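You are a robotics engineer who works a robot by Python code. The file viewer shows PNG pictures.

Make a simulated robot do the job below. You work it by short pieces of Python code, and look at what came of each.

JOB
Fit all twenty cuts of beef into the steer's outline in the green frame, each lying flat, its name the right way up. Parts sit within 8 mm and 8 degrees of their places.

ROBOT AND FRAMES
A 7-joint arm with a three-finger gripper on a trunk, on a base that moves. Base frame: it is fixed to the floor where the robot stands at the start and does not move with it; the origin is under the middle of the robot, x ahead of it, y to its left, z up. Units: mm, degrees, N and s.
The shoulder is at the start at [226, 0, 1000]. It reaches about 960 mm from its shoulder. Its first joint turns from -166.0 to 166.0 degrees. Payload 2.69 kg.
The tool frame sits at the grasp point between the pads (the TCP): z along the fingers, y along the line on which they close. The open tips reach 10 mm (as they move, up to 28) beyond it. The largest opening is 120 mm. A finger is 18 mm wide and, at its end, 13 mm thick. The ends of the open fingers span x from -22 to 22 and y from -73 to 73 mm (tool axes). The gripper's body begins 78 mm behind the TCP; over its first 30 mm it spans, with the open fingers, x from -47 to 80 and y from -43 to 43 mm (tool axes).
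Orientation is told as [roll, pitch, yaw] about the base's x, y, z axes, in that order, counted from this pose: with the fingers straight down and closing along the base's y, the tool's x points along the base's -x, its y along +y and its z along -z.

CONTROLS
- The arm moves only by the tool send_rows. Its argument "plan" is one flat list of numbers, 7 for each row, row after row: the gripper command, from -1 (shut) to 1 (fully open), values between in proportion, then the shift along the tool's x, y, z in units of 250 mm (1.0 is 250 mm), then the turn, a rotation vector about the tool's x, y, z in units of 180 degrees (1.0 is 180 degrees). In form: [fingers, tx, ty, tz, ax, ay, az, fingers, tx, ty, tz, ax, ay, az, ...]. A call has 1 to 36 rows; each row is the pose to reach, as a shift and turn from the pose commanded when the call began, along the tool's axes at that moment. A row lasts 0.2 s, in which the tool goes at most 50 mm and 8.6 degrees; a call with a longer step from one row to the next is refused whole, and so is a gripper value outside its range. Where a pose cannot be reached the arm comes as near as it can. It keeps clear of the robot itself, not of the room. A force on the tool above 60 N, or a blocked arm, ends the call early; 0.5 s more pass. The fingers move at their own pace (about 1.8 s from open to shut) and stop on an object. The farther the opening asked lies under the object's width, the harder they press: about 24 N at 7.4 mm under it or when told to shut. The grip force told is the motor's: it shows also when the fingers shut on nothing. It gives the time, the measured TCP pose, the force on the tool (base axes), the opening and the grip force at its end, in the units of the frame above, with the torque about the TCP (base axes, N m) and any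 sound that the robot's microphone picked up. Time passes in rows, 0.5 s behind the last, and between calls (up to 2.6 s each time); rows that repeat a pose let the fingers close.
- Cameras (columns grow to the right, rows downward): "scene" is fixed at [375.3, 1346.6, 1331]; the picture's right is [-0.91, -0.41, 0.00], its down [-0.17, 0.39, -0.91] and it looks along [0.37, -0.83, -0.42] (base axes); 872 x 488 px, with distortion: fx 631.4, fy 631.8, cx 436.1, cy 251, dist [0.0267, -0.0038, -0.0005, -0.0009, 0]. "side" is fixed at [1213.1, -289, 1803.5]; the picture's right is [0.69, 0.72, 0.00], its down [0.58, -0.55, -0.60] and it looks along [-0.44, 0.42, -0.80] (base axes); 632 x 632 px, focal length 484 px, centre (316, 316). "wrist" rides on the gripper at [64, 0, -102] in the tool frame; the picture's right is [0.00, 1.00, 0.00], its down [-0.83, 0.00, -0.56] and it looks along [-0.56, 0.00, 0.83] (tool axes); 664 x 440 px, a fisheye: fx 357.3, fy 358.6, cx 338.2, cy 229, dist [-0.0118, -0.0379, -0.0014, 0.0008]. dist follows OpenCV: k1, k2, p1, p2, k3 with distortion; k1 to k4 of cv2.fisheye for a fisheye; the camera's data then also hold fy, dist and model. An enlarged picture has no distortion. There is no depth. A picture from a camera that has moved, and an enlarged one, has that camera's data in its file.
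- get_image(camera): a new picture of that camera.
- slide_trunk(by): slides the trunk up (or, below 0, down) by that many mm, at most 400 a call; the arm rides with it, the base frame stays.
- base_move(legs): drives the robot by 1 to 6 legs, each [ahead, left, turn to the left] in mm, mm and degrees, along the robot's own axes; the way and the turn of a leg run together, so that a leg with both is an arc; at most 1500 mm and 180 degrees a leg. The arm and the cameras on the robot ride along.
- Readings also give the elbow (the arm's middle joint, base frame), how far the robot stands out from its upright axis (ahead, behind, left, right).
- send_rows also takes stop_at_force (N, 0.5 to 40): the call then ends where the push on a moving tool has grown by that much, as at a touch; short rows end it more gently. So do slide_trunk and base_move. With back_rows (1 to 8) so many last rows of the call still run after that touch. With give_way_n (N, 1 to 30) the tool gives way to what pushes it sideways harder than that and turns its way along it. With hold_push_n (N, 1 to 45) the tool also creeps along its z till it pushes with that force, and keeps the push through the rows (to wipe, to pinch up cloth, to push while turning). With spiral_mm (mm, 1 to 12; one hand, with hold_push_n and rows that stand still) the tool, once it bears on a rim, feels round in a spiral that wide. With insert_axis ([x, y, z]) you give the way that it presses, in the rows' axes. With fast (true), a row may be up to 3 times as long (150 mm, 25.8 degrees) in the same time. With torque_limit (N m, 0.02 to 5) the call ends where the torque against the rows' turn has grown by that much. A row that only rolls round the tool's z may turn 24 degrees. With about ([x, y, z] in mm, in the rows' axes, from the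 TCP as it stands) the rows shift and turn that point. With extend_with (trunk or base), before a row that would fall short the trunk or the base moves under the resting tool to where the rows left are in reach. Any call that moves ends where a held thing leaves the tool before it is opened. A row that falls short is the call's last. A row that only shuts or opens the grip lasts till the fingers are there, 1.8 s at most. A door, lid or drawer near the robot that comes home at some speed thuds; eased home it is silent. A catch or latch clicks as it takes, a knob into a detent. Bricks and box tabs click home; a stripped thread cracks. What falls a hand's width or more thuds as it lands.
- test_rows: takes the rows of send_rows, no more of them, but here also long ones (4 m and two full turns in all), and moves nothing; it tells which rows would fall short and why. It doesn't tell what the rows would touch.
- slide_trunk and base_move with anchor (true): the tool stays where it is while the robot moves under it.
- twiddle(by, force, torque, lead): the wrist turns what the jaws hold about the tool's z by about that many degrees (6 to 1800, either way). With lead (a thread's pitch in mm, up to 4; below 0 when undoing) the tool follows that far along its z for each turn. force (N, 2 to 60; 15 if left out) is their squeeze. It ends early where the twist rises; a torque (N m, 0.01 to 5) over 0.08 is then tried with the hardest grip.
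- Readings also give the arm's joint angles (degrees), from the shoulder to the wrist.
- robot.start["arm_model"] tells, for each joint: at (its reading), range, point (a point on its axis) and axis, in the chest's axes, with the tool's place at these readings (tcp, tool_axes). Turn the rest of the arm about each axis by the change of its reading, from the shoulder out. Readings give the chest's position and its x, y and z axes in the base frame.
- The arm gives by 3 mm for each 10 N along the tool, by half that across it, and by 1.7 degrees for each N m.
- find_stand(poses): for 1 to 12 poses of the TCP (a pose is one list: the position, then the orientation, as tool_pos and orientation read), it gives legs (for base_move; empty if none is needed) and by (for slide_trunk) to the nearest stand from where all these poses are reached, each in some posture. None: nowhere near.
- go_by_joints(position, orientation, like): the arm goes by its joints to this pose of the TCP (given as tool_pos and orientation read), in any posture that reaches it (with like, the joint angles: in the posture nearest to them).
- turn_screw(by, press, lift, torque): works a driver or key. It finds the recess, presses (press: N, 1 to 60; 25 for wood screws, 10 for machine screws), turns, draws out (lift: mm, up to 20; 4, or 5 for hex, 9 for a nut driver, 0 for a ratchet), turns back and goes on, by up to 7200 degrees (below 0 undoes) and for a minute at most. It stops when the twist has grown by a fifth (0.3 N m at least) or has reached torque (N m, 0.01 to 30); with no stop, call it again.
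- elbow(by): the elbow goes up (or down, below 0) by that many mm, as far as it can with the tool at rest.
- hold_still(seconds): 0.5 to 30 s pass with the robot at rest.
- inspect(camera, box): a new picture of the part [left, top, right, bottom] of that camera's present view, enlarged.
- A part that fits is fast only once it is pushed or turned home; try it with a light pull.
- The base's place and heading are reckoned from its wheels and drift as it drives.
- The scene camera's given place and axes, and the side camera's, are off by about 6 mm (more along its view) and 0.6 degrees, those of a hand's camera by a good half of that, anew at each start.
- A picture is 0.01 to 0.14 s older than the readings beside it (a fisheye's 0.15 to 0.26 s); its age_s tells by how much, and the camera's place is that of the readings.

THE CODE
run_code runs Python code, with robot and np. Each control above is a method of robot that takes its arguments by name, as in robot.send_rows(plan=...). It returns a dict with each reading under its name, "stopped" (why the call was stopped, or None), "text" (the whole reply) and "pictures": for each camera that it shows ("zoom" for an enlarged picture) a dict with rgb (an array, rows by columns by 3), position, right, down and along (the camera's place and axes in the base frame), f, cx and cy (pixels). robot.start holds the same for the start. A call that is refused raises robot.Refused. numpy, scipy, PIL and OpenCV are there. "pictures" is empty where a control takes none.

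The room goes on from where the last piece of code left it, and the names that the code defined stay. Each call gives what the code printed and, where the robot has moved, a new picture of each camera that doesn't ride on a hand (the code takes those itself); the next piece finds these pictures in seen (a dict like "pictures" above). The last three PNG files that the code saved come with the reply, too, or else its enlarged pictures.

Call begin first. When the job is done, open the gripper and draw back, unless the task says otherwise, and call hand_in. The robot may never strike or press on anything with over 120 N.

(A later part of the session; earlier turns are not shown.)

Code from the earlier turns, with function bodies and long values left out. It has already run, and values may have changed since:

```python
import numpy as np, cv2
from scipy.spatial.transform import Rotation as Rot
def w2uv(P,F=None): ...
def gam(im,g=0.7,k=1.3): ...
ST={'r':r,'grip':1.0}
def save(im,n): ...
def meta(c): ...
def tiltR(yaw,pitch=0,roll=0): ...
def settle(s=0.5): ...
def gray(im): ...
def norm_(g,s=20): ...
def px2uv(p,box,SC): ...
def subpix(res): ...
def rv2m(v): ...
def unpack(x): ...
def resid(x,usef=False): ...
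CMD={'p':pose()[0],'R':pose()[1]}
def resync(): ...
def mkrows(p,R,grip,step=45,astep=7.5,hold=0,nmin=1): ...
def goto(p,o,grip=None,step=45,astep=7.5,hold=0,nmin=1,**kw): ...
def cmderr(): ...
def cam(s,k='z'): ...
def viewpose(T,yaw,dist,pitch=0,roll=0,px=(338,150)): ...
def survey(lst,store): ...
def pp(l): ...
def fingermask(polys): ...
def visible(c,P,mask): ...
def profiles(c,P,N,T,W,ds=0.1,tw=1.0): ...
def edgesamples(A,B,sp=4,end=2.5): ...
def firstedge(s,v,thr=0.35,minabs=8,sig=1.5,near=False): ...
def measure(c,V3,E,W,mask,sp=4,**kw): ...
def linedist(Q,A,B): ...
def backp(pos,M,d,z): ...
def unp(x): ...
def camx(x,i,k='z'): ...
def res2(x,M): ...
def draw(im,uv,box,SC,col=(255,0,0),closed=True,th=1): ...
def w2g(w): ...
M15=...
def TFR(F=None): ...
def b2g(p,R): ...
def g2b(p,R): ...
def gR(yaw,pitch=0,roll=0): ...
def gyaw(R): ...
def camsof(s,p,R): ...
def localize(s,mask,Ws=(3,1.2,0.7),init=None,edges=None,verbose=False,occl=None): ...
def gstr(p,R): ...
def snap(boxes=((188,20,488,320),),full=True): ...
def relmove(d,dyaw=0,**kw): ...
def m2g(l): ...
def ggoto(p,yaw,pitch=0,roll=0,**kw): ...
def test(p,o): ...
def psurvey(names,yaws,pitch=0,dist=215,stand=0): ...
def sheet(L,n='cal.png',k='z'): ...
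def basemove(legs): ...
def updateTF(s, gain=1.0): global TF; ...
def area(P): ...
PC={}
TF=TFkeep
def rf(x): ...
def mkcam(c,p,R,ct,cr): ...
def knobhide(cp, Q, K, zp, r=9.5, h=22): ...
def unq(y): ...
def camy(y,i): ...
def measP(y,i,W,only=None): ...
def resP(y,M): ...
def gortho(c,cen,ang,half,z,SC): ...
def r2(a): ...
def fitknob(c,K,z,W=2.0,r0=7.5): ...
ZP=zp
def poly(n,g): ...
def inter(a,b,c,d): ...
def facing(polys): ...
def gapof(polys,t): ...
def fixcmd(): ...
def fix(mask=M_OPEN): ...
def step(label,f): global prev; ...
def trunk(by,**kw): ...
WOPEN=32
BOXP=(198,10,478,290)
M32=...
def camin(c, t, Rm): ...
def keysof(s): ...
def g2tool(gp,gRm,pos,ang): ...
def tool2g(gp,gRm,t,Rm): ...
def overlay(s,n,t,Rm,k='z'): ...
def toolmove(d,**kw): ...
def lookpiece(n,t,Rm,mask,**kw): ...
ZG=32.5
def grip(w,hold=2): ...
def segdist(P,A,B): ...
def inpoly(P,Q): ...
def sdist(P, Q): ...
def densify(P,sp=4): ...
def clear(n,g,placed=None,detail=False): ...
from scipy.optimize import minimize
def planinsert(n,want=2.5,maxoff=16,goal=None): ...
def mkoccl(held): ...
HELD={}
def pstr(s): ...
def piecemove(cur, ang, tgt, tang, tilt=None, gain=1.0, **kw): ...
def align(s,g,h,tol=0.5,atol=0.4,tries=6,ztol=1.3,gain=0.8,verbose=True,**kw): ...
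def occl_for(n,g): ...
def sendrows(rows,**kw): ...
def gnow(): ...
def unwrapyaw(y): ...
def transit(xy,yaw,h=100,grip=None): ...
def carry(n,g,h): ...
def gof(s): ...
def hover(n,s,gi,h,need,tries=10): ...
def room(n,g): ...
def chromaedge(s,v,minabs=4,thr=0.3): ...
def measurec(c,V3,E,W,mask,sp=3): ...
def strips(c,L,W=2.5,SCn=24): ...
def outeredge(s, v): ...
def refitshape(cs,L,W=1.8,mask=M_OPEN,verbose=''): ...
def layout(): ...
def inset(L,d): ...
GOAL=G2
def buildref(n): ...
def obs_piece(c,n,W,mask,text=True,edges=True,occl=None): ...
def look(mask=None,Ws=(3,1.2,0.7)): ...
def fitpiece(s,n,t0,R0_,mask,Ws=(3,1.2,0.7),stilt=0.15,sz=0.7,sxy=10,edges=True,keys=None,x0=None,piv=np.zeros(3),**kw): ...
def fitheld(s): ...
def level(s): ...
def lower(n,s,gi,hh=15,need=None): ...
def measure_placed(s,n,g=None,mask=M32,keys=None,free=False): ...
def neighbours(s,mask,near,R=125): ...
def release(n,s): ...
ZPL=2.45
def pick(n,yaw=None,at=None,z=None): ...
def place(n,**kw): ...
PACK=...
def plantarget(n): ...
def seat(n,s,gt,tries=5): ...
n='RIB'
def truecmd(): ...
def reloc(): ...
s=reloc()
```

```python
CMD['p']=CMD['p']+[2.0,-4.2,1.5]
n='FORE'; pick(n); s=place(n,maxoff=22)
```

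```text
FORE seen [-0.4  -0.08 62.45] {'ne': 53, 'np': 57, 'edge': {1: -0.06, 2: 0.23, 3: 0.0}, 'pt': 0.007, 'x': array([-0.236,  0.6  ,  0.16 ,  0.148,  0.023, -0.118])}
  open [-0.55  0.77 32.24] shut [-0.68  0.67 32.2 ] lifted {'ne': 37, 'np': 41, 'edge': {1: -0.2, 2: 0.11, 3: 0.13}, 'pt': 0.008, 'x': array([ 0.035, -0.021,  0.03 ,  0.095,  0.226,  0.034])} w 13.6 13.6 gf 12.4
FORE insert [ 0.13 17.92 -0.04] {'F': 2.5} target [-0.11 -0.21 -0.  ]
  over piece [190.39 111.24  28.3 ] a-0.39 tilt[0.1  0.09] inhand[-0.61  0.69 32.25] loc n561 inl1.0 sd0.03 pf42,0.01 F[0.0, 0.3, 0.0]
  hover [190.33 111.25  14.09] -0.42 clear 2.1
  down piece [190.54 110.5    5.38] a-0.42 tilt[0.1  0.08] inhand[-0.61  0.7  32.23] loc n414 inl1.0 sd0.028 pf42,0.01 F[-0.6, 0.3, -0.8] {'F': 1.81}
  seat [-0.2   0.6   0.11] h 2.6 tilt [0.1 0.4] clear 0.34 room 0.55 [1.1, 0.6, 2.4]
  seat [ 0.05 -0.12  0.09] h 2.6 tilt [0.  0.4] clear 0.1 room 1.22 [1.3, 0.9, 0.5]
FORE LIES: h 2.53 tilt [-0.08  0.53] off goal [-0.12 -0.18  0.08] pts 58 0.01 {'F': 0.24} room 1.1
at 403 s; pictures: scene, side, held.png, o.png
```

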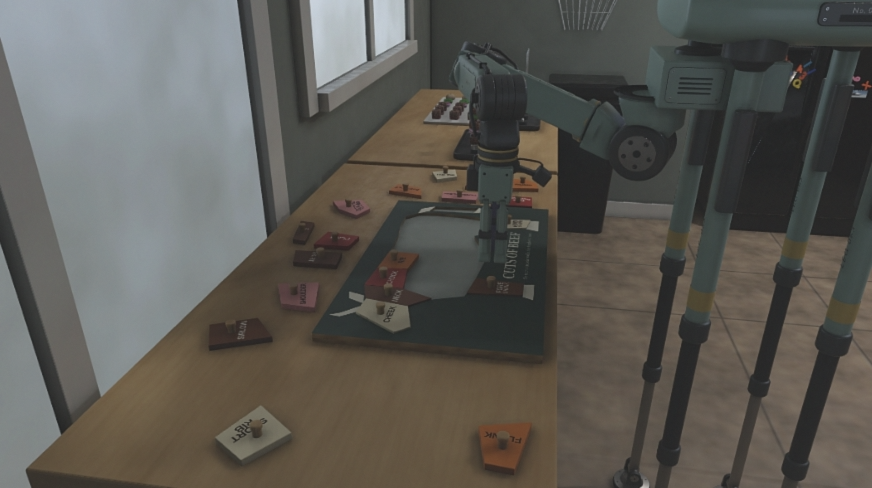

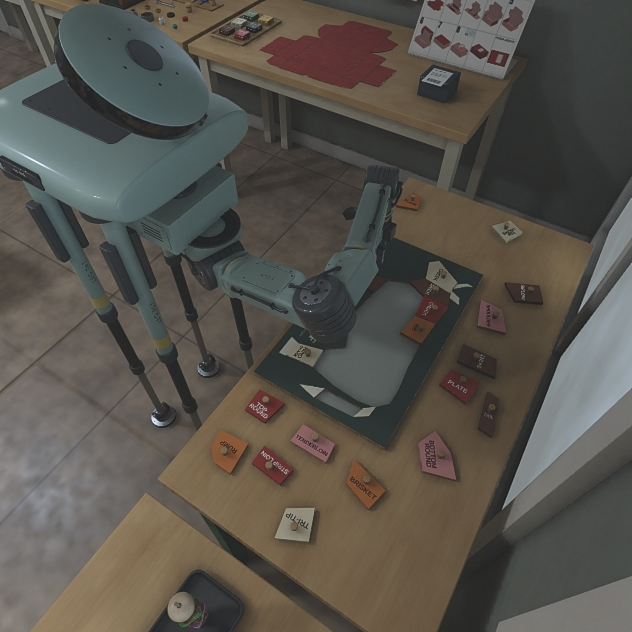

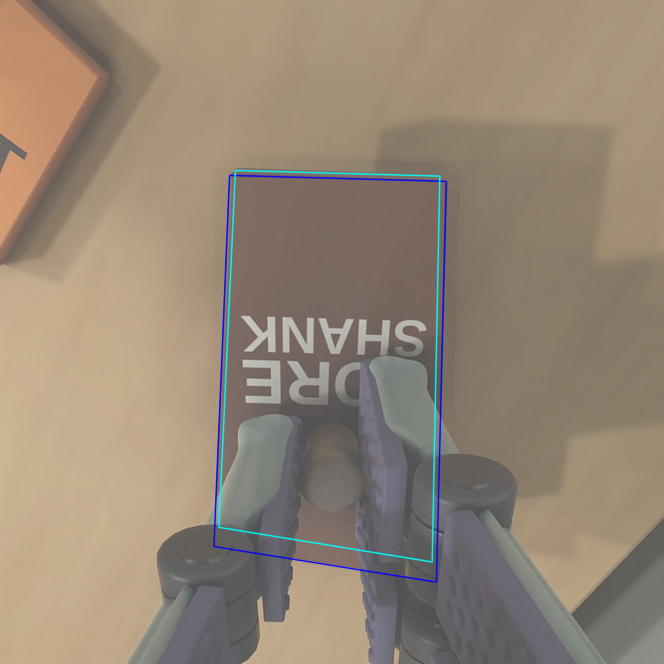

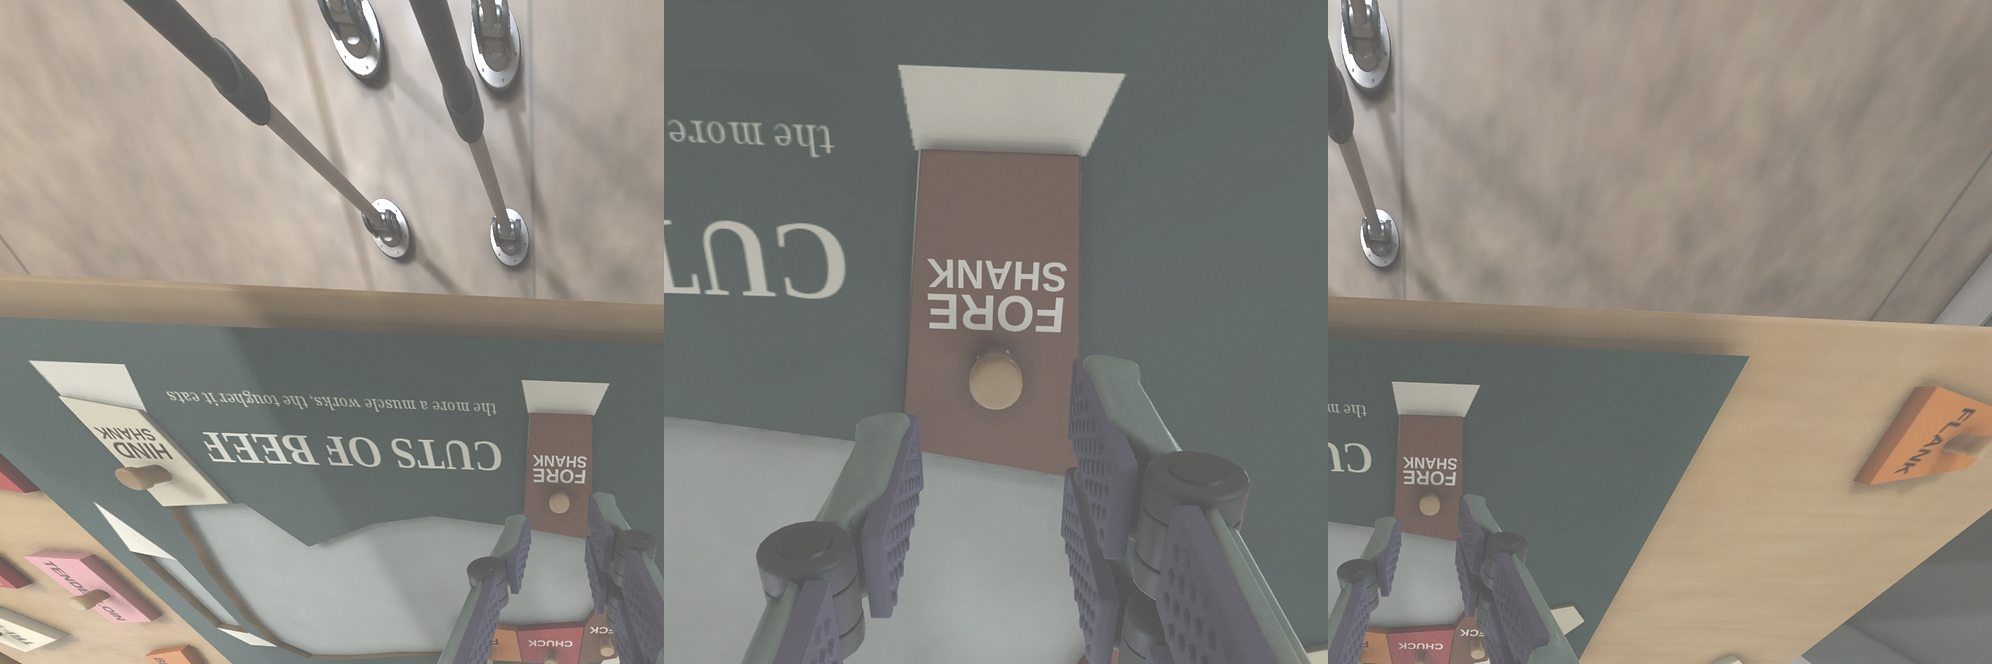

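```python
n='BRISKET'; pick(n); s=place(n)
```

```text
BRISKET seen [-0.41 -0.24 61.58] {'ne': 27, 'np': 40, 'edge': {0: -0.17, 1: -0.01, 3: -0.15}, 'pt': 0.006, 'x': array([ 0.295, -0.567, -0.163, -0.022,  0.022,  0.005])}
  open [ 0.11 -0.27 33.59] shut [-0.04  1.11 33.62] lifted {'ne': 33, 'np': 22, 'edge': {0: -0.4, 1: -0.1, 3: -0.18}, 'pt': 0.013, 'x': array([ 0.008,  0.017, -0.04 ,  0.09 ,  0.012, -0.096])} w 13.6 13.6 gf 11.9
BRISKET insert [ 1.32  2.34 -0.  ] {'F': 2.51, 'NECK': 2.51, 'FORE': 3.62} target [-0.52  0.36 -0.  ]
  over piece [185.76 166.24  28.74] a0.05 tilt[0.01 0.03] inhand[-0.15  1.09 33.64] loc n328 inl1.0 sd0.053 pf22,0.013 F[-1.0, -0.9, -0.5]
  hover [185.73 165.17  13.91] 0.05 clear 2.33
  down piece [184.66 165.29   5.26] a0.01 tilt[-0.14  0.15] inhand[-0.14  1.09 33.65] loc n197 inl1.0 sd0.072 pf22,0.009 F[0.6, -0.1, -0.8] {'F': 2.29, 'NECK': 2.35, 'FORE': 3.49}
  seat [ 0.65 -0.58  0.09] h 2.9 tilt [-0.1  0.1] clear -0.24 room 0.67 [-0.4, -0.1, -1.0]
BRISKET LIES: h 2.47 tilt [-0.08  1.06] off goal [ 0.06 -0.15 -0.15] pts 44 0.013 {'F': -0.11, 'NECK': 2.74, 'FORE': 1.01} room 0.9
at 428 s; pictures: scene, side, held.png, o.png
```

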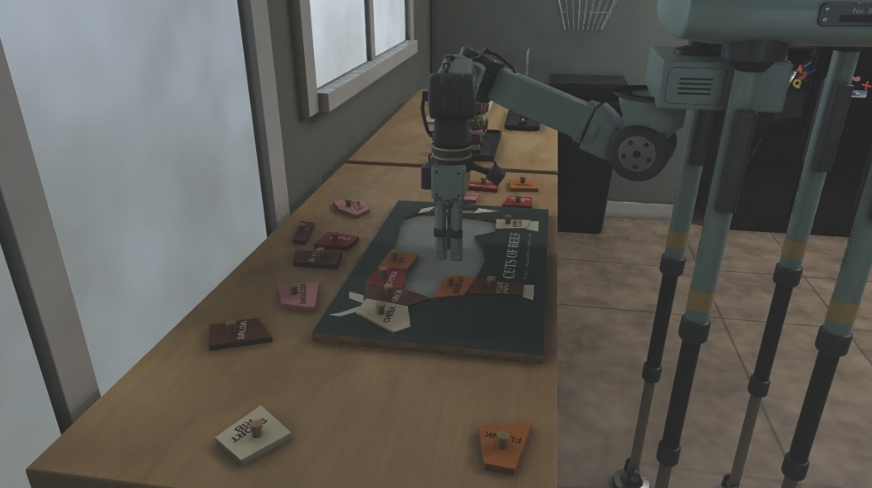

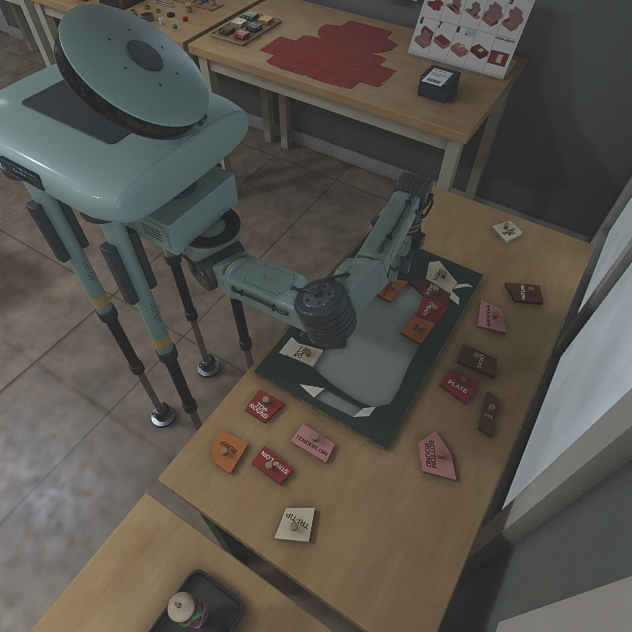

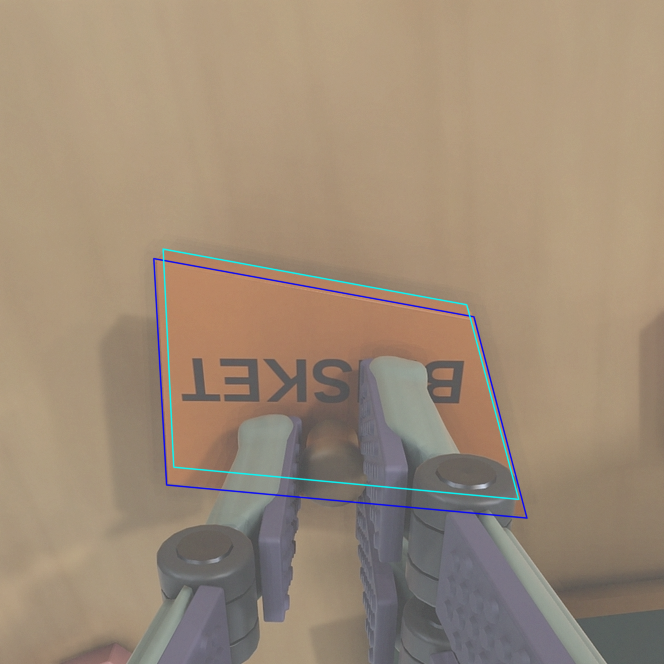

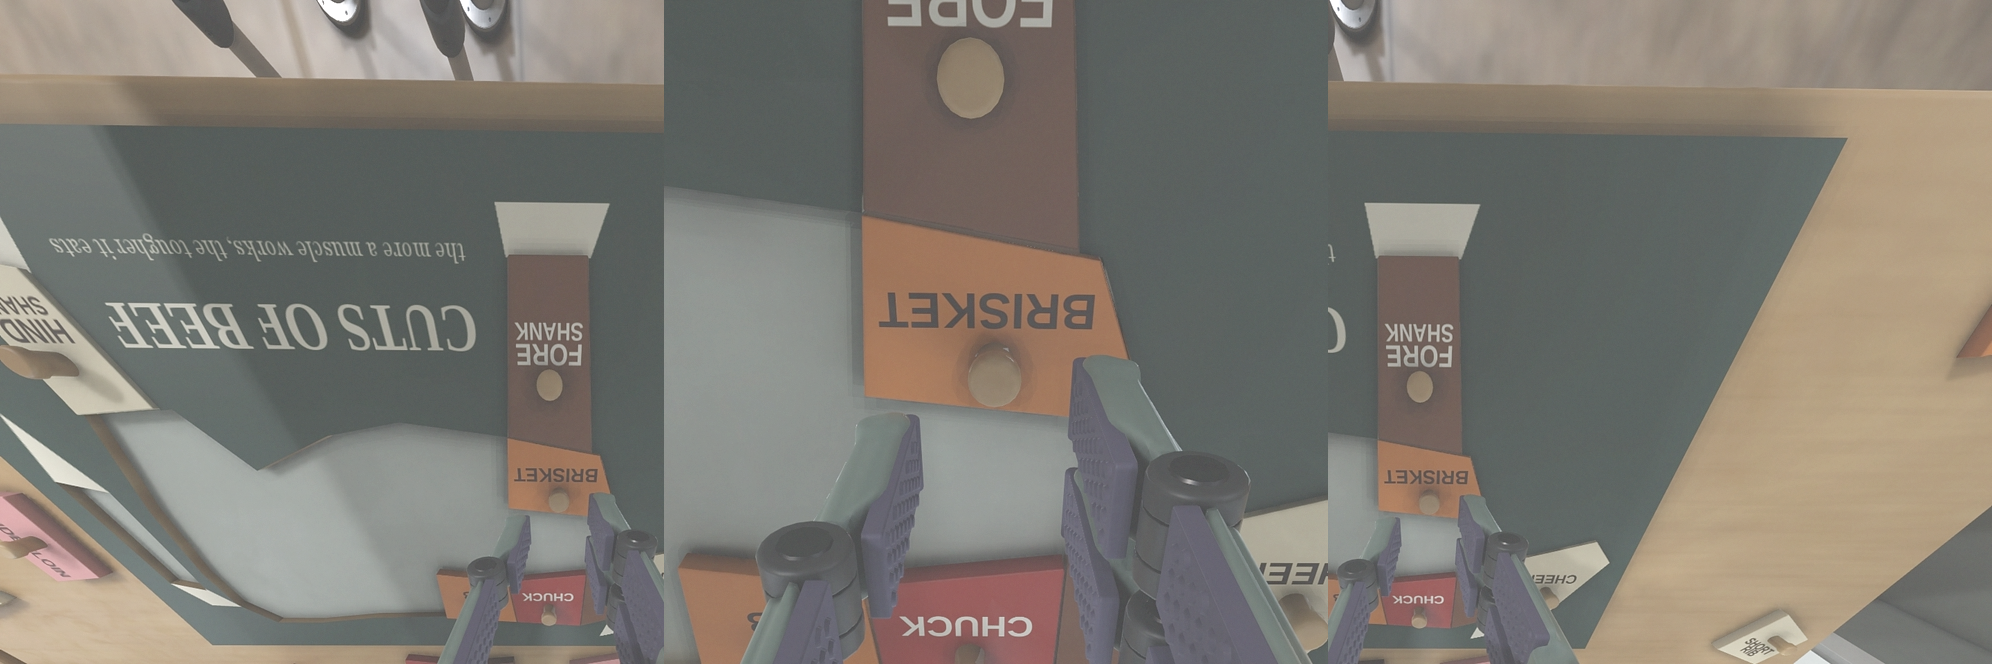

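```python
n='BOTTOM'; pick(n); s=place(n)
```

```text
BOTTOM seen [-1.62  0.39 63.17] {'ne': 58, 'np': 52, 'edge': {0: -0.23, 1: 0.17, 3: 0.06, 4: -0.18}, 'pt': 0.008, 'x': array([ 0.167, -0.204,  0.585, -0.158, -0.01 , -0.047])}
  open [ 0.31  0.47 32.36] shut [ 0.44  0.64 32.22] lifted {'ne': 47, 'np': 41, 'edge': {0: -0.34, 1: -0.01, 3: -0.03}, 'pt': 0.009, 'x': array([ 0.   , -0.007, -0.005,  0.102, -0.015, -0.007])} w 13.6 13.6 gf 12.0
BOTTOM insert [-1.45  4.99 -0.  ] {'F': 2.5, 'HIND': 6.63} target [ 0.15 -0.55 -0.  ]
  over piece [467.23 157.79  28.56] a0.27 tilt[-0.35  0.22] inhand[ 0.38  0.64 32.14] loc n441 inl1.0 sd0.033 pf41,0.015 F[0.2, 0.3, 0.2]
  hover [466.27 156.77  14.38] 0.21 clear 2.34
  down piece [466.58 155.77   4.36] a0.27 tilt[-0.39  0.28] inhand[ 0.38  0.65 32.14] loc n277 inl1.0 sd0.078 pf41,0.013 F[0.9, 0.4, -0.7] {'F': 1.93, 'HIND': 5.58}
  seat [-0.61  0.41  0.19] h 2.9 tilt [-0.3  0.2] clear 0.03 room 0.82 [0.6, -0.3, -0.9]
  seat [ 0.32 -0.06 -0.11] h 2.8 tilt [-0.2 -0. ] clear -0.07 room 1.54 [1.0, 1.8, -0.4]
BOTTOM LIES: h 2.34 tilt [-0.24  0.73] off goal [ 0.42 -0.52 -0.09] pts 57 0.014 {'F': 0.01, 'HIND': 1.03} room 1.46
at 453 s; pictures: scene, side, held.png, o.png
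```

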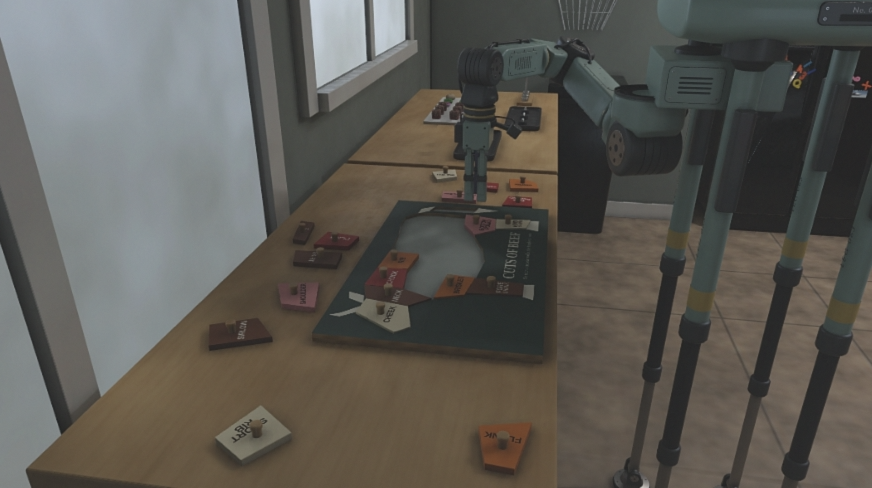

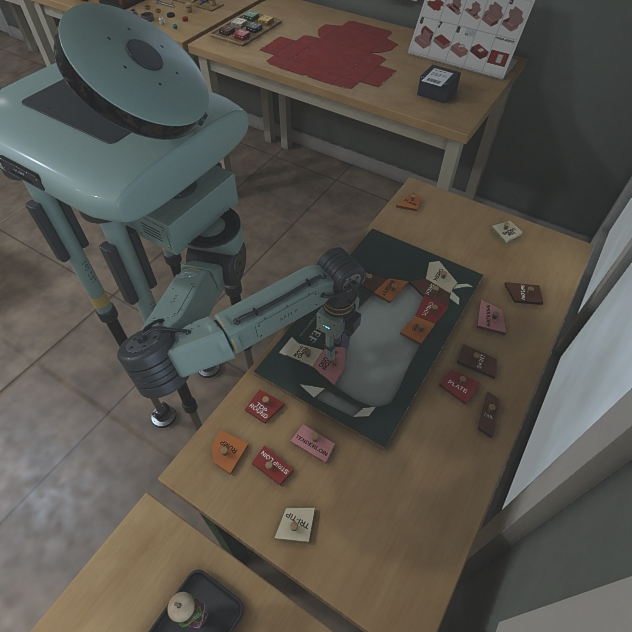

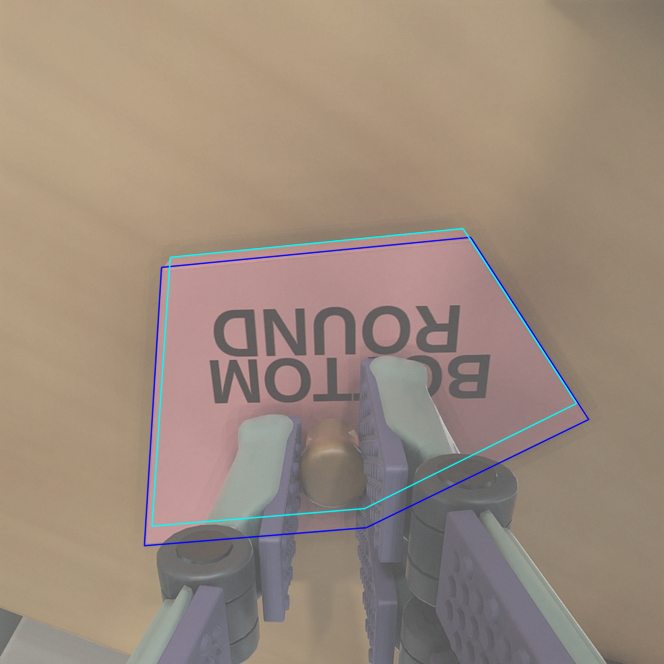

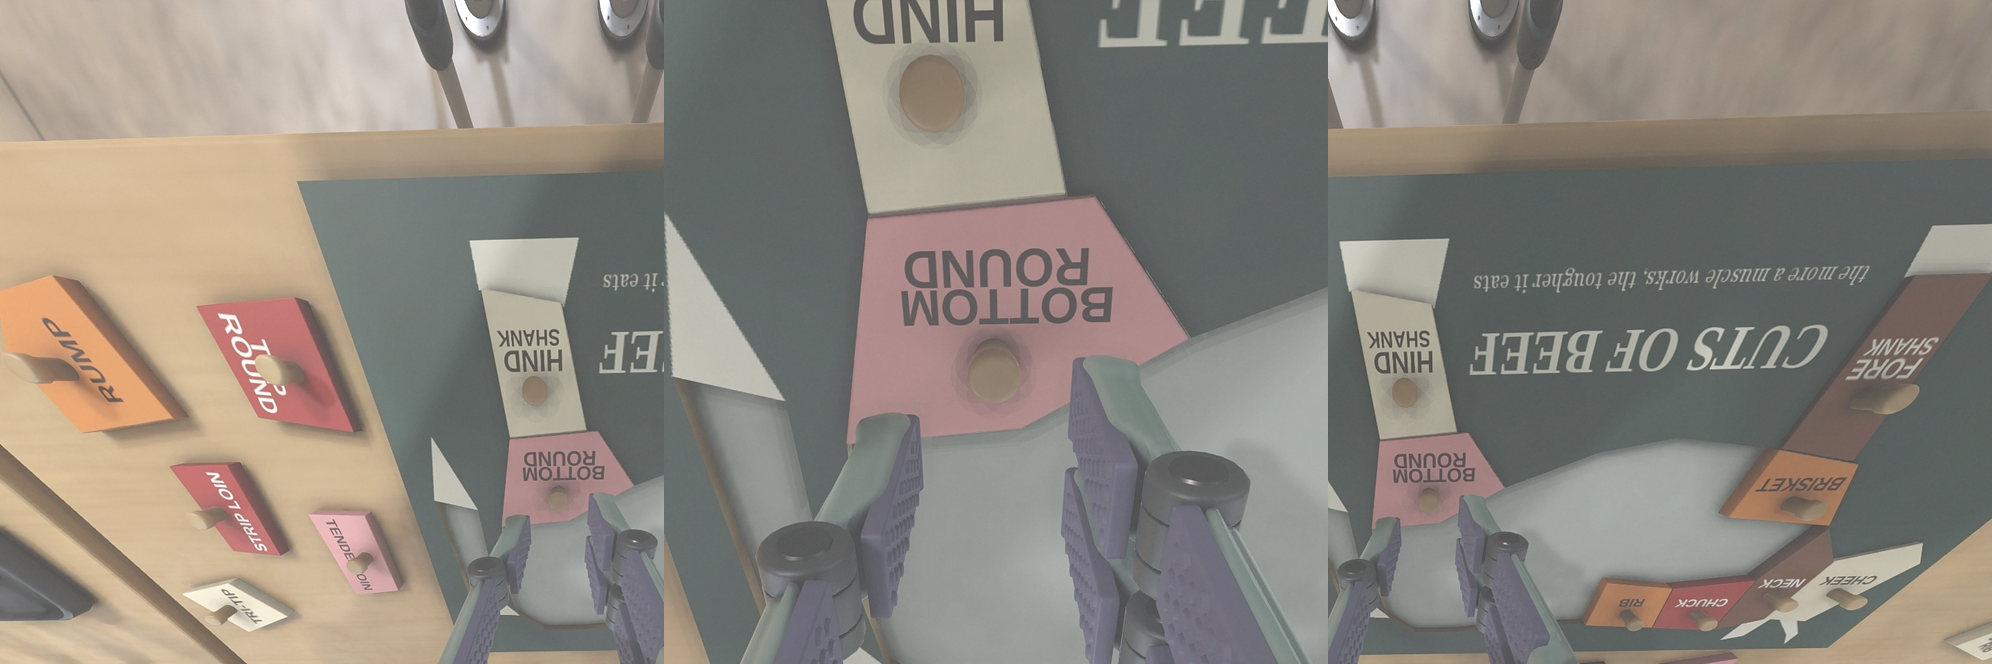

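```python
n='TOP'; pick(n); s=place(n)
```

```text
TOP seen [-0.09 -0.83 61.37] {'ne': 35, 'np': 39, 'edge': {0: -0.21, 1: 0.04, 3: -0.11}, 'pt': 0.006, 'x': array([ 0.001, -0.577, -0.983, -0.08 ,  0.016, -0.018])}
  open [ 0.23  0.2  32.44] shut [ 0.36  0.67 32.34] lifted {'ne': 36, 'np': 30, 'edge': {1: -0.04, 3: -0.08}, 'pt': 0.007, 'x': array([ 0.019, -0.02 ,  0.02 ,  0.034,  0.112,  0.153])} w 13.7 13.7 gf 12.2
TOP insert [-1.93  0.9   0.  ] {'F': 2.5, 'BOTTOM': 2.51} target [ 0.24 -0.32 -0.  ]
  over piece [486.76 219.01  26.95] a0.10 tilt[-0.22  0.28] inhand[ 0.38  0.63 32.29] loc n518 inl1.0 sd0.047 pf30,0.014 F[-0.3, -0.7, -0.3]
  hover [485.68 219.11  14.89] 0.11 clear 2.31
  down piece [485.84 218.65   5.38] a0.22 tilt[0.13 0.17] inhand[ 0.35  0.67 32.3 ] loc n446 inl1.0 sd0.048 pf30,0.011 F[0.8, 0.1, -0.1] {'F': 2.06, 'BOTTOM': 1.96}
  seat [-0.4   0.04  0.21] h 2.7 tilt [0.1 0.2] clear 0.53 room 0.68 [1.6, -1.1, -0.5]
  seat [-0.41  0.06  0.22] h 2.8 tilt [0.1 0.2] clear 0.54 room 0.67 [-0.7, 0.1, -1.2]
  seat [0.37 0.25 0.04] h 2.7 tilt [-0.   0.2] clear -0.12 room 0.98 [-0.7, 1.0, -0.5]
TOP LIES: h 2.27 tilt [-0.5   0.71] off goal [0.51 0.11 0.1 ] pts 39 0.011 {'F': -0.05, 'BOTTOM': 1.57} room 0.83
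at 480 s; pictures: scene, side, held.png, o.png
```

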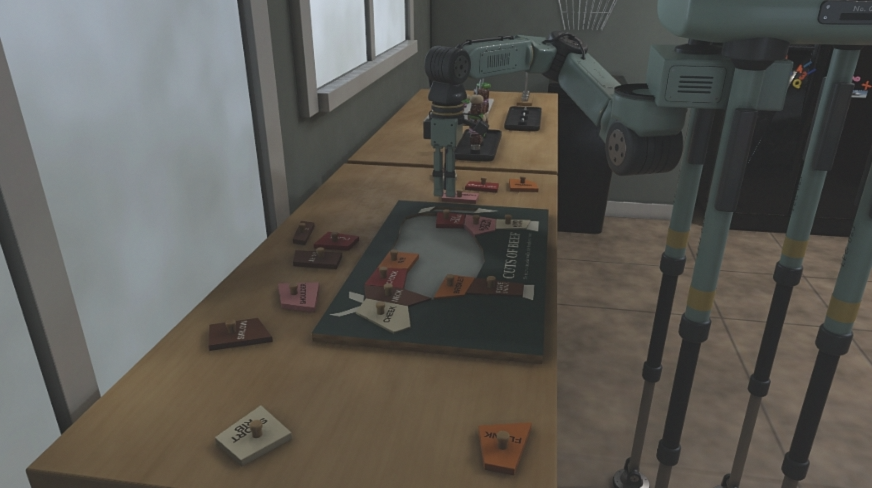

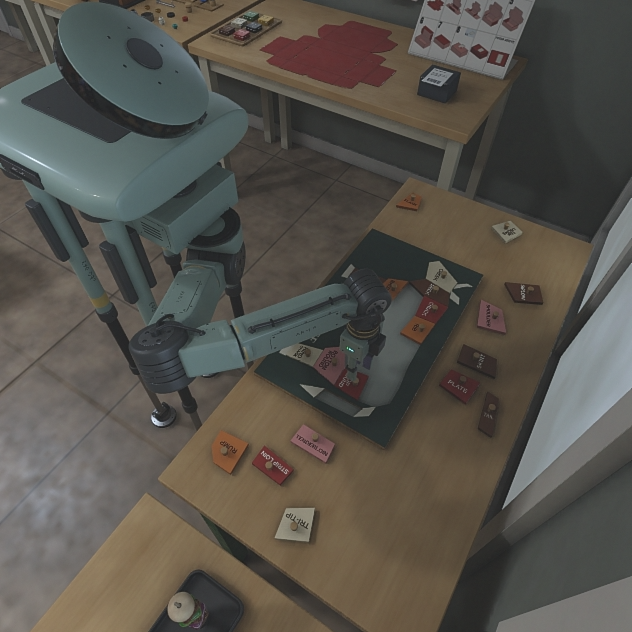

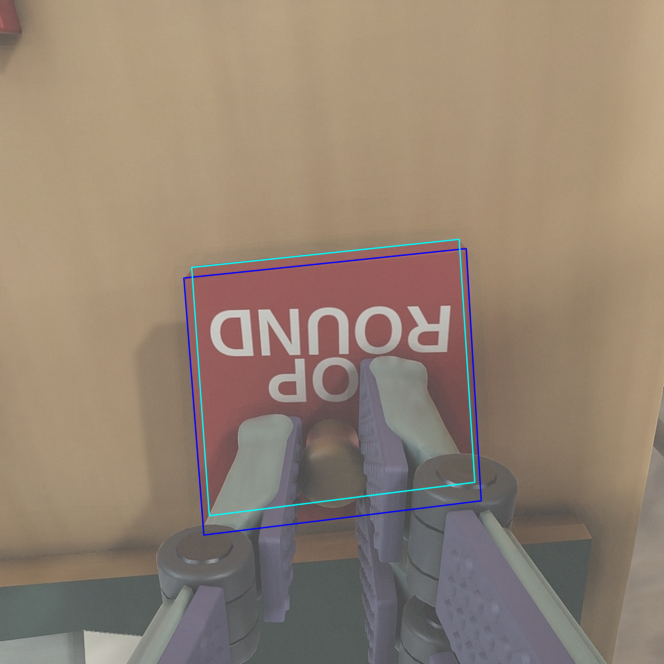

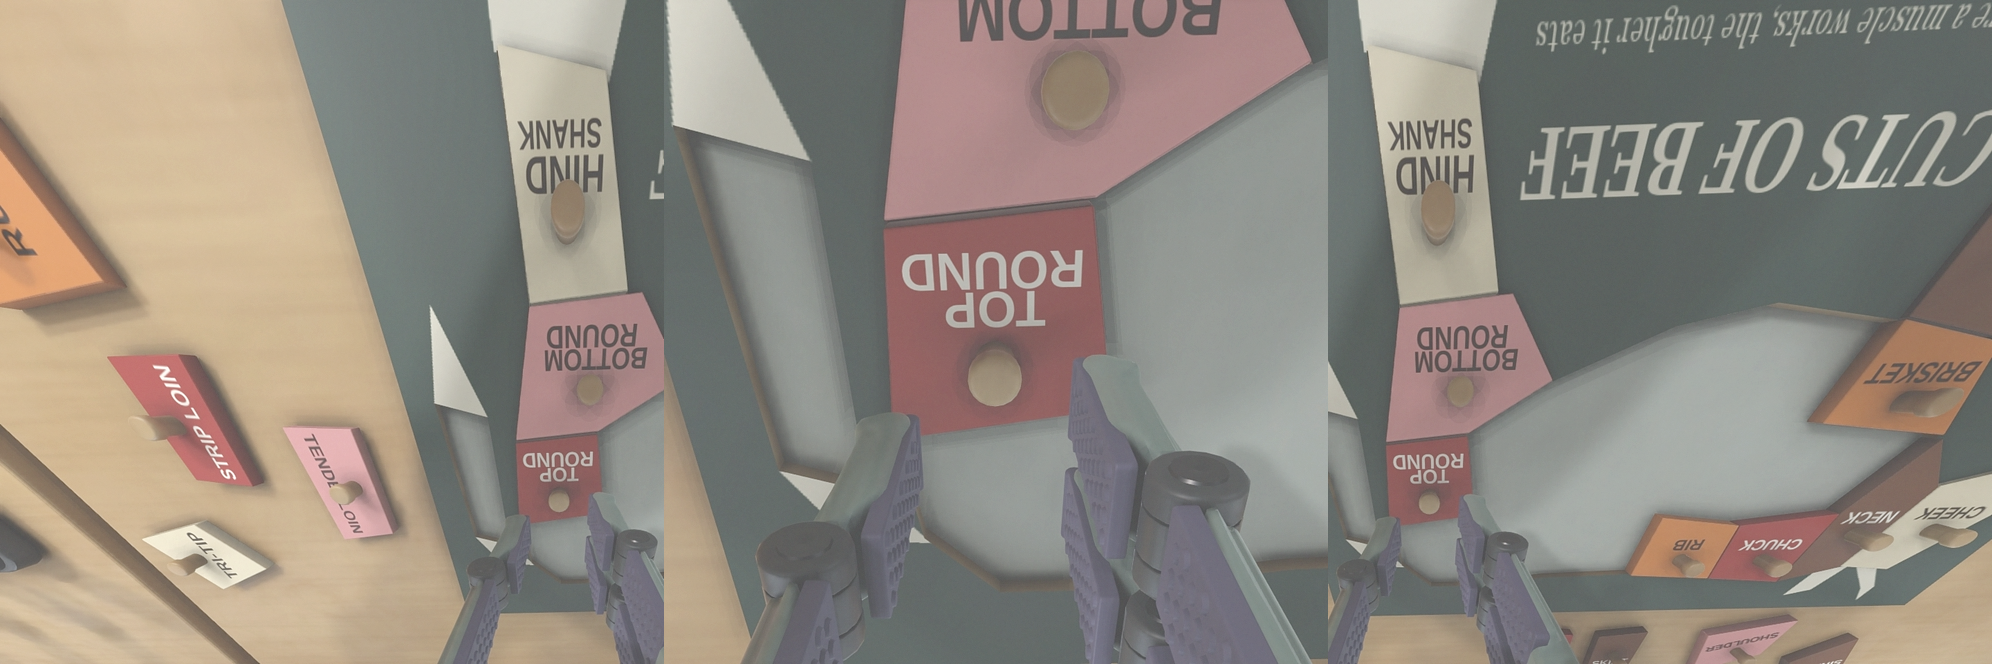

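```python
n='RUMP'
for mo in (8,16,25):
    gi=planinsert(n,maxoff=mo); print((gi-GOAL[n]).round(2),clear(n,gi,detail=True))
for off in [(-10,-1.3,0),(-10,-1.5,1),(-20,-3,2),(-20,-3.5,3)]: print(off,clear(n,GOAL[n]+off,detail=True))
pick(n)
```

```text
[-1.01 -0.27 -0.09] {'F': 0.74, 'TOP': 0.74}
[-1.01 -0.27 -0.09] {'F': 0.74, 'TOP': 0.74}
[-1.01 -0.27 -0.09] {'F': 0.74, 'TOP': 0.74}
(-10, -1.3, 0) {'F': 0.71, 'TOP': 0.81}
(-10, -1.5, 1) {'F': 1.48, 'TOP': 0.22}
(-20, -3, 2) {'F': 2.32, 'TOP': -0.04}
(-20, -3.5, 3) {'F': 3.42, 'TOP': -0.77}
RUMP seen [-0.36  1.6  62.14] {'ne': 38, 'np': 30, 'edge': {1: -0.08, 2: -0.19, 3: -0.17, 4: -0.03}, 'pt': 0.021, 'x': array([-0.489,  0.435,  0.269, -0.105,  0.02 ,  0.109])}
  open [ 0.43 -0.09 32.45] shut [ 0.45  0.55 32.49] lifted {'ne': 36, 'np': 11, 'edge': {1: -0.14, 2: -0.14, 3: -0.11, 4: -0.16}, 'pt': 0.039, 'x': array([ 0.079,  0.027, -0.069,  0.001,  0.349,  0.145])} w 14.3 14.3 gf 11.7
at 492 s; pictures: scene, side, held.png
```

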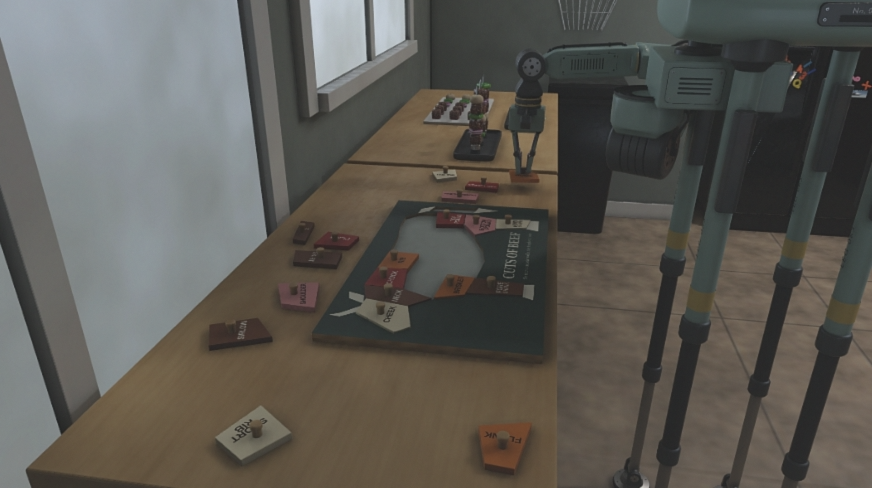

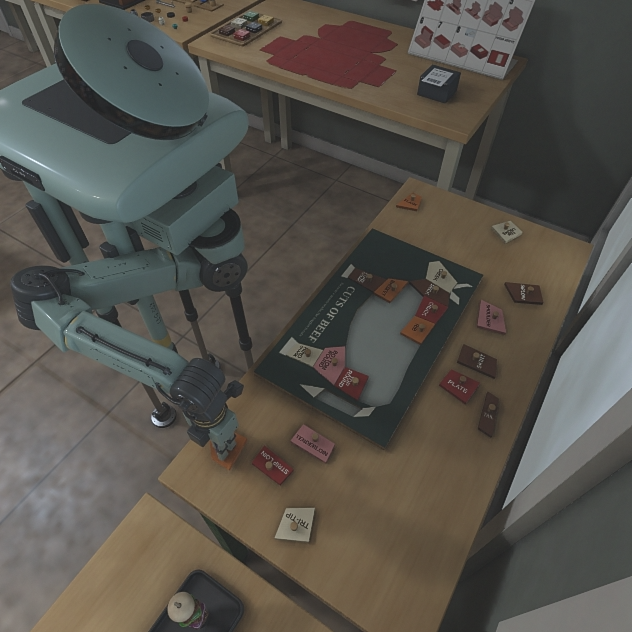

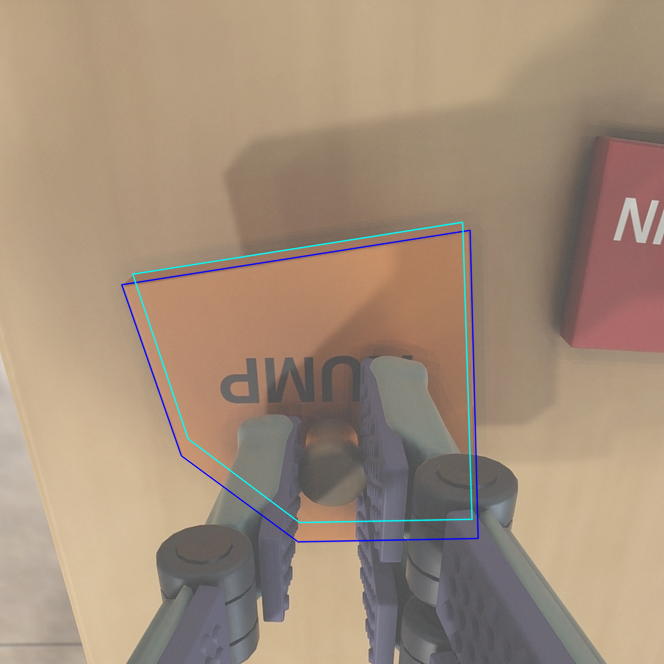

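```python
def planwide(n,x0,po=0.012,pa=0.02,maxoff=35,want=2.2):
    g0=GOAL[n]
    def cost(x): return -min(clear(n,g0+x),want)+po*np.hypot(x[0],x[1])+pa*abs(x[2])+max(0,np.hypot(x[0],x[1])-maxoff)
    x=np.array(x0,float)
    for k in range(3): x=minimize(cost,x,method='Nelder-Mead',options=dict(xatol=0.03,fatol=0.002,initial_simplex=x+np.vstack([np.zeros(3),np.diag([3,1,1])]),maxfev=300)).x
    return g0+x
gi=planwide(n,(-25,-2,4)); gt=plantarget(n); print((gi-GOAL[n]).round(2),clear(n,gi,detail=True),(gt-GOAL[n]).round(2))
print([round(clear(n,gi+(gt-gi)*f),2) for f in np.linspace(0,1,11)])
```

```text
[-31.47  -2.43   5.07] {'F': 2.2, 'TOP': 2.2} [0.4  0.13 0.  ]
[np.float64(2.2), np.float64(1.83), np.float64(1.52), np.float64(1.25), np.float64(1.04), np.float64(0.89), np.float64(0.78), np.float64(0.73), np.float64(0.69), np.float64(0.51), np.float64(0.25)]
at 492 s; pictures: none, as the robot has not moved
```

```python
def over(n,gi):
    carry(n,gi,28); s=look(Ws=(6,3,1.2,0.7)); print('  over',pstr(s)); updateTF(s,0.5)
    assert s['info']['n']>100 and s['info']['inl']>0.85 and s['info']['sd'][:3].max()<0.25
    return level(s)
def slide(n,s,gi,gt,fr):
    for f in fr:
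        g=gi+(gt-gi)*f; da=np.clip(g[2]-s['ang'],-1.4,1.4)
        piecemove(s['pos'],s['ang'],[g[0],g[1],4.0],s['ang']+da,step=2.5,hold=3,stop_at_force=5)
        s=look(); print('  slide',(gof(s)-g).round(2),'h',s['pos'][2].round(1),'tilt',s['tilt'].round(1),clear(n,gof(s),detail=True),ST['r']['ft_force'])
        assert np.abs(s['tilt']).max()<2.5
    return s
def finish(n,s,gt):
    s=seat(n,s,gt); s=release(n,s); save(np.hstack([gam(s[k]['rgb']) for k in ('z1','z','z2')]),'o.png'); return s
s=over(n,gi); s=lower(n,s,gi); s=slide(n,s,gi,gt,(0.22,0.45,0.68,0.9)); s=finish(n,s,gt)
```

```text
over piece [448.08 277.42  28.84] a4.76 tilt[ 0.03 -0.81] inhand[ 0.31  0.53 32.56] loc n444 inl0.99 sd0.048 pf14,0.029 F[0.0, -0.6, -0.9]
  hover [447.17 277.81  14.36] 5.33 clear 2.02
  down piece [447.05 278.2    4.2 ] a5.36 tilt[ 0.12 -0.68] inhand[ 0.33  0.56 32.53] loc n389 inl0.99 sd0.045 pf14,0.032 F[0.0, -0.1, -0.3] {'F': 1.94, 'TOP': 2.43}
  slide [-0.49  0.17 -0.23] h 3.9 tilt [ 0.1 -0.7] {'F': 1.46, 'TOP': 1.76} [0.9, 0.0, -0.5]
  slide [ 0.45 -0.05 -0.12] h 4.5 tilt [ 0.  -0.8] {'F': 1.39, 'TOP': 0.87} [-0.4, -0.2, -0.6]
  slide [-0.17  0.14  0.05] h 3.5 tilt [-0.1 -0.8] {'F': 0.76, 'TOP': 0.88} [-0.6, 0.0, -0.1]
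  slide [ 0.98 -0.77  0.12] h 4.1 tilt [-0.1 -0.8] {'F': 1.26, 'TOP': -0.17} [0.7, 0.1, -0.4]
  seat [-0.44  0.35  0.12] h 2.9 tilt [-0.1 -0.8] clear -0.04 room 1.01 [-0.2, -0.3, -0.1]
    TOP moved [-0.12 -0.37  0.2 ] now off goal [ 0.39 -0.25  0.3 ]
RUMP LIES: h 2.62 tilt [0.16 0.03] off goal [-0.31  0.56  0.23] pts 31 0.014 {'F': -0.14, 'TOP': 1.75} room 0.69
at 513 s; pictures: scene, side, o.png
```

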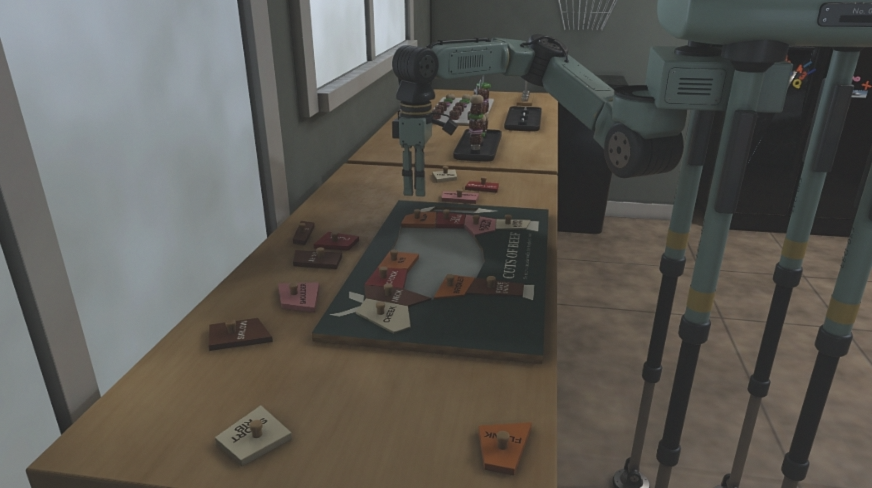

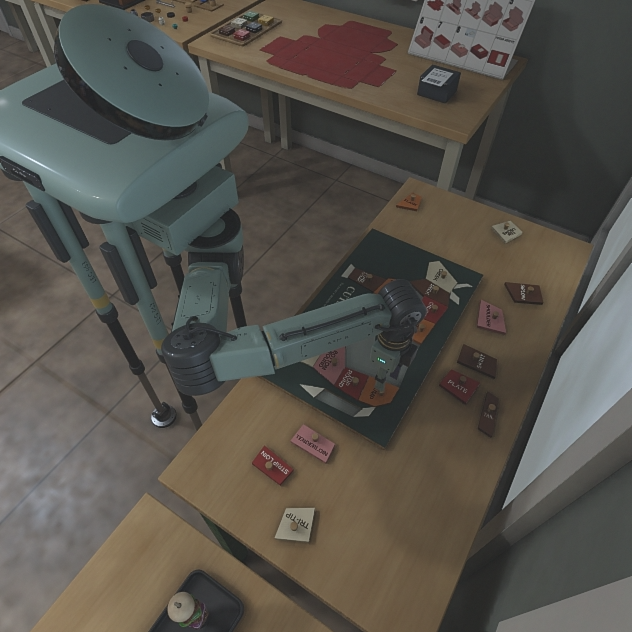

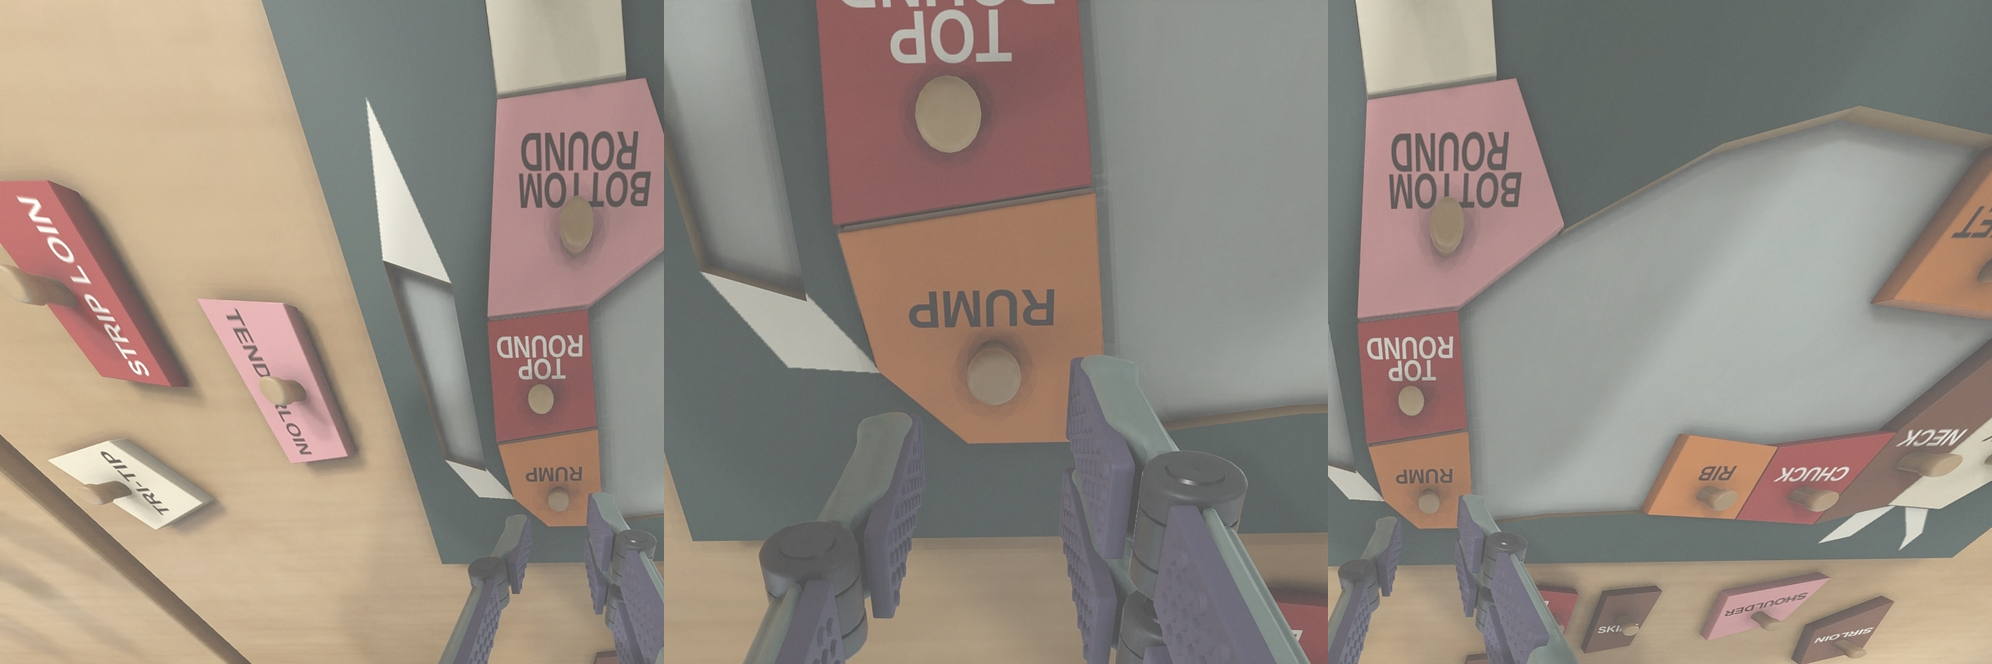

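```python
n='TRITIP'; pick(n); s=place(n)
```

```text
TRITIP seen [-0.86  0.79 62.18] {'ne': 38, 'np': 29, 'edge': {1: -0.05, 2: -0.11, 3: 0.02}, 'pt': 0.009, 'x': array([-0.126,  0.45 , -0.615, -0.08 , -0.012, -0.   ])}
  open [ 0.2   0.65 32.78] shut [ 0.26  0.55 32.28] lifted {'ne': 34, 'np': 12, 'edge': {1: -0.07, 2: 0.09, 3: 0.03}, 'pt': 0.021, 'x': array([ 0.009,  0.04 ,  0.066, -0.348,  0.077,  0.047])} w 13.8 13.8 gf 12.5
TRITIP insert [-2.19  0.81 -0.  ] {'F': 2.51, 'BOTTOM': 3.35, 'TOP': 3.24, 'RUMP': 2.51} target [ 1.03 -0.84  0.  ]
  over piece [425.08 200.25  28.06] a0.23 tilt[-0.07  0.63] inhand[ 0.37  0.58 32.17] loc n539 inl1.0 sd0.059 pf14,0.024 F[0.4, 0.4, -0.4]
  hover [423.43 202.15  15.33] 0.16 clear 3.16
  down piece [424.31 203.     4.38] a0.22 tilt[-0.14  0.58] inhand[ 0.37  0.59 32.12] loc n305 inl1.0 sd0.07 pf13,0.02 F[0.0, 0.4, -0.3] {'F': 3.61, 'BOTTOM': 4.37, 'TOP': 3.16, 'RUMP': 2.42}
  seat [-0.59 -0.11  0.13] h 2.8 tilt [-0.2  0.6] clear 0.42 room 1.05 [0.1, 0.2, -0.7]
  seat [-0.58 -0.09  0.13] h 2.9 tilt [-0.2  0.5] clear 0.43 room 1.06 [1.4, 0.3, -0.3]
  seat [0.4  0.11 0.2 ] h 3.8 tilt [-0.   0.6] clear -0.0 room 2.03 [0.8, 0.1, -0.2]
    TRITIP moved [-0.27  0.76 -0.08] now off goal [1.17 0.04 0.13]
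TRITIP LIES: h 2.2 tilt [-0.15 -0.13] off goal [1.17 0.04 0.13] pts 33 0.014 {'F': 2.0, 'BOTTOM': 1.02, 'TOP': 0.2, 'RUMP': 0.99} room 1.35
at 539 s; pictures: scene, side, held.png, o.png
```

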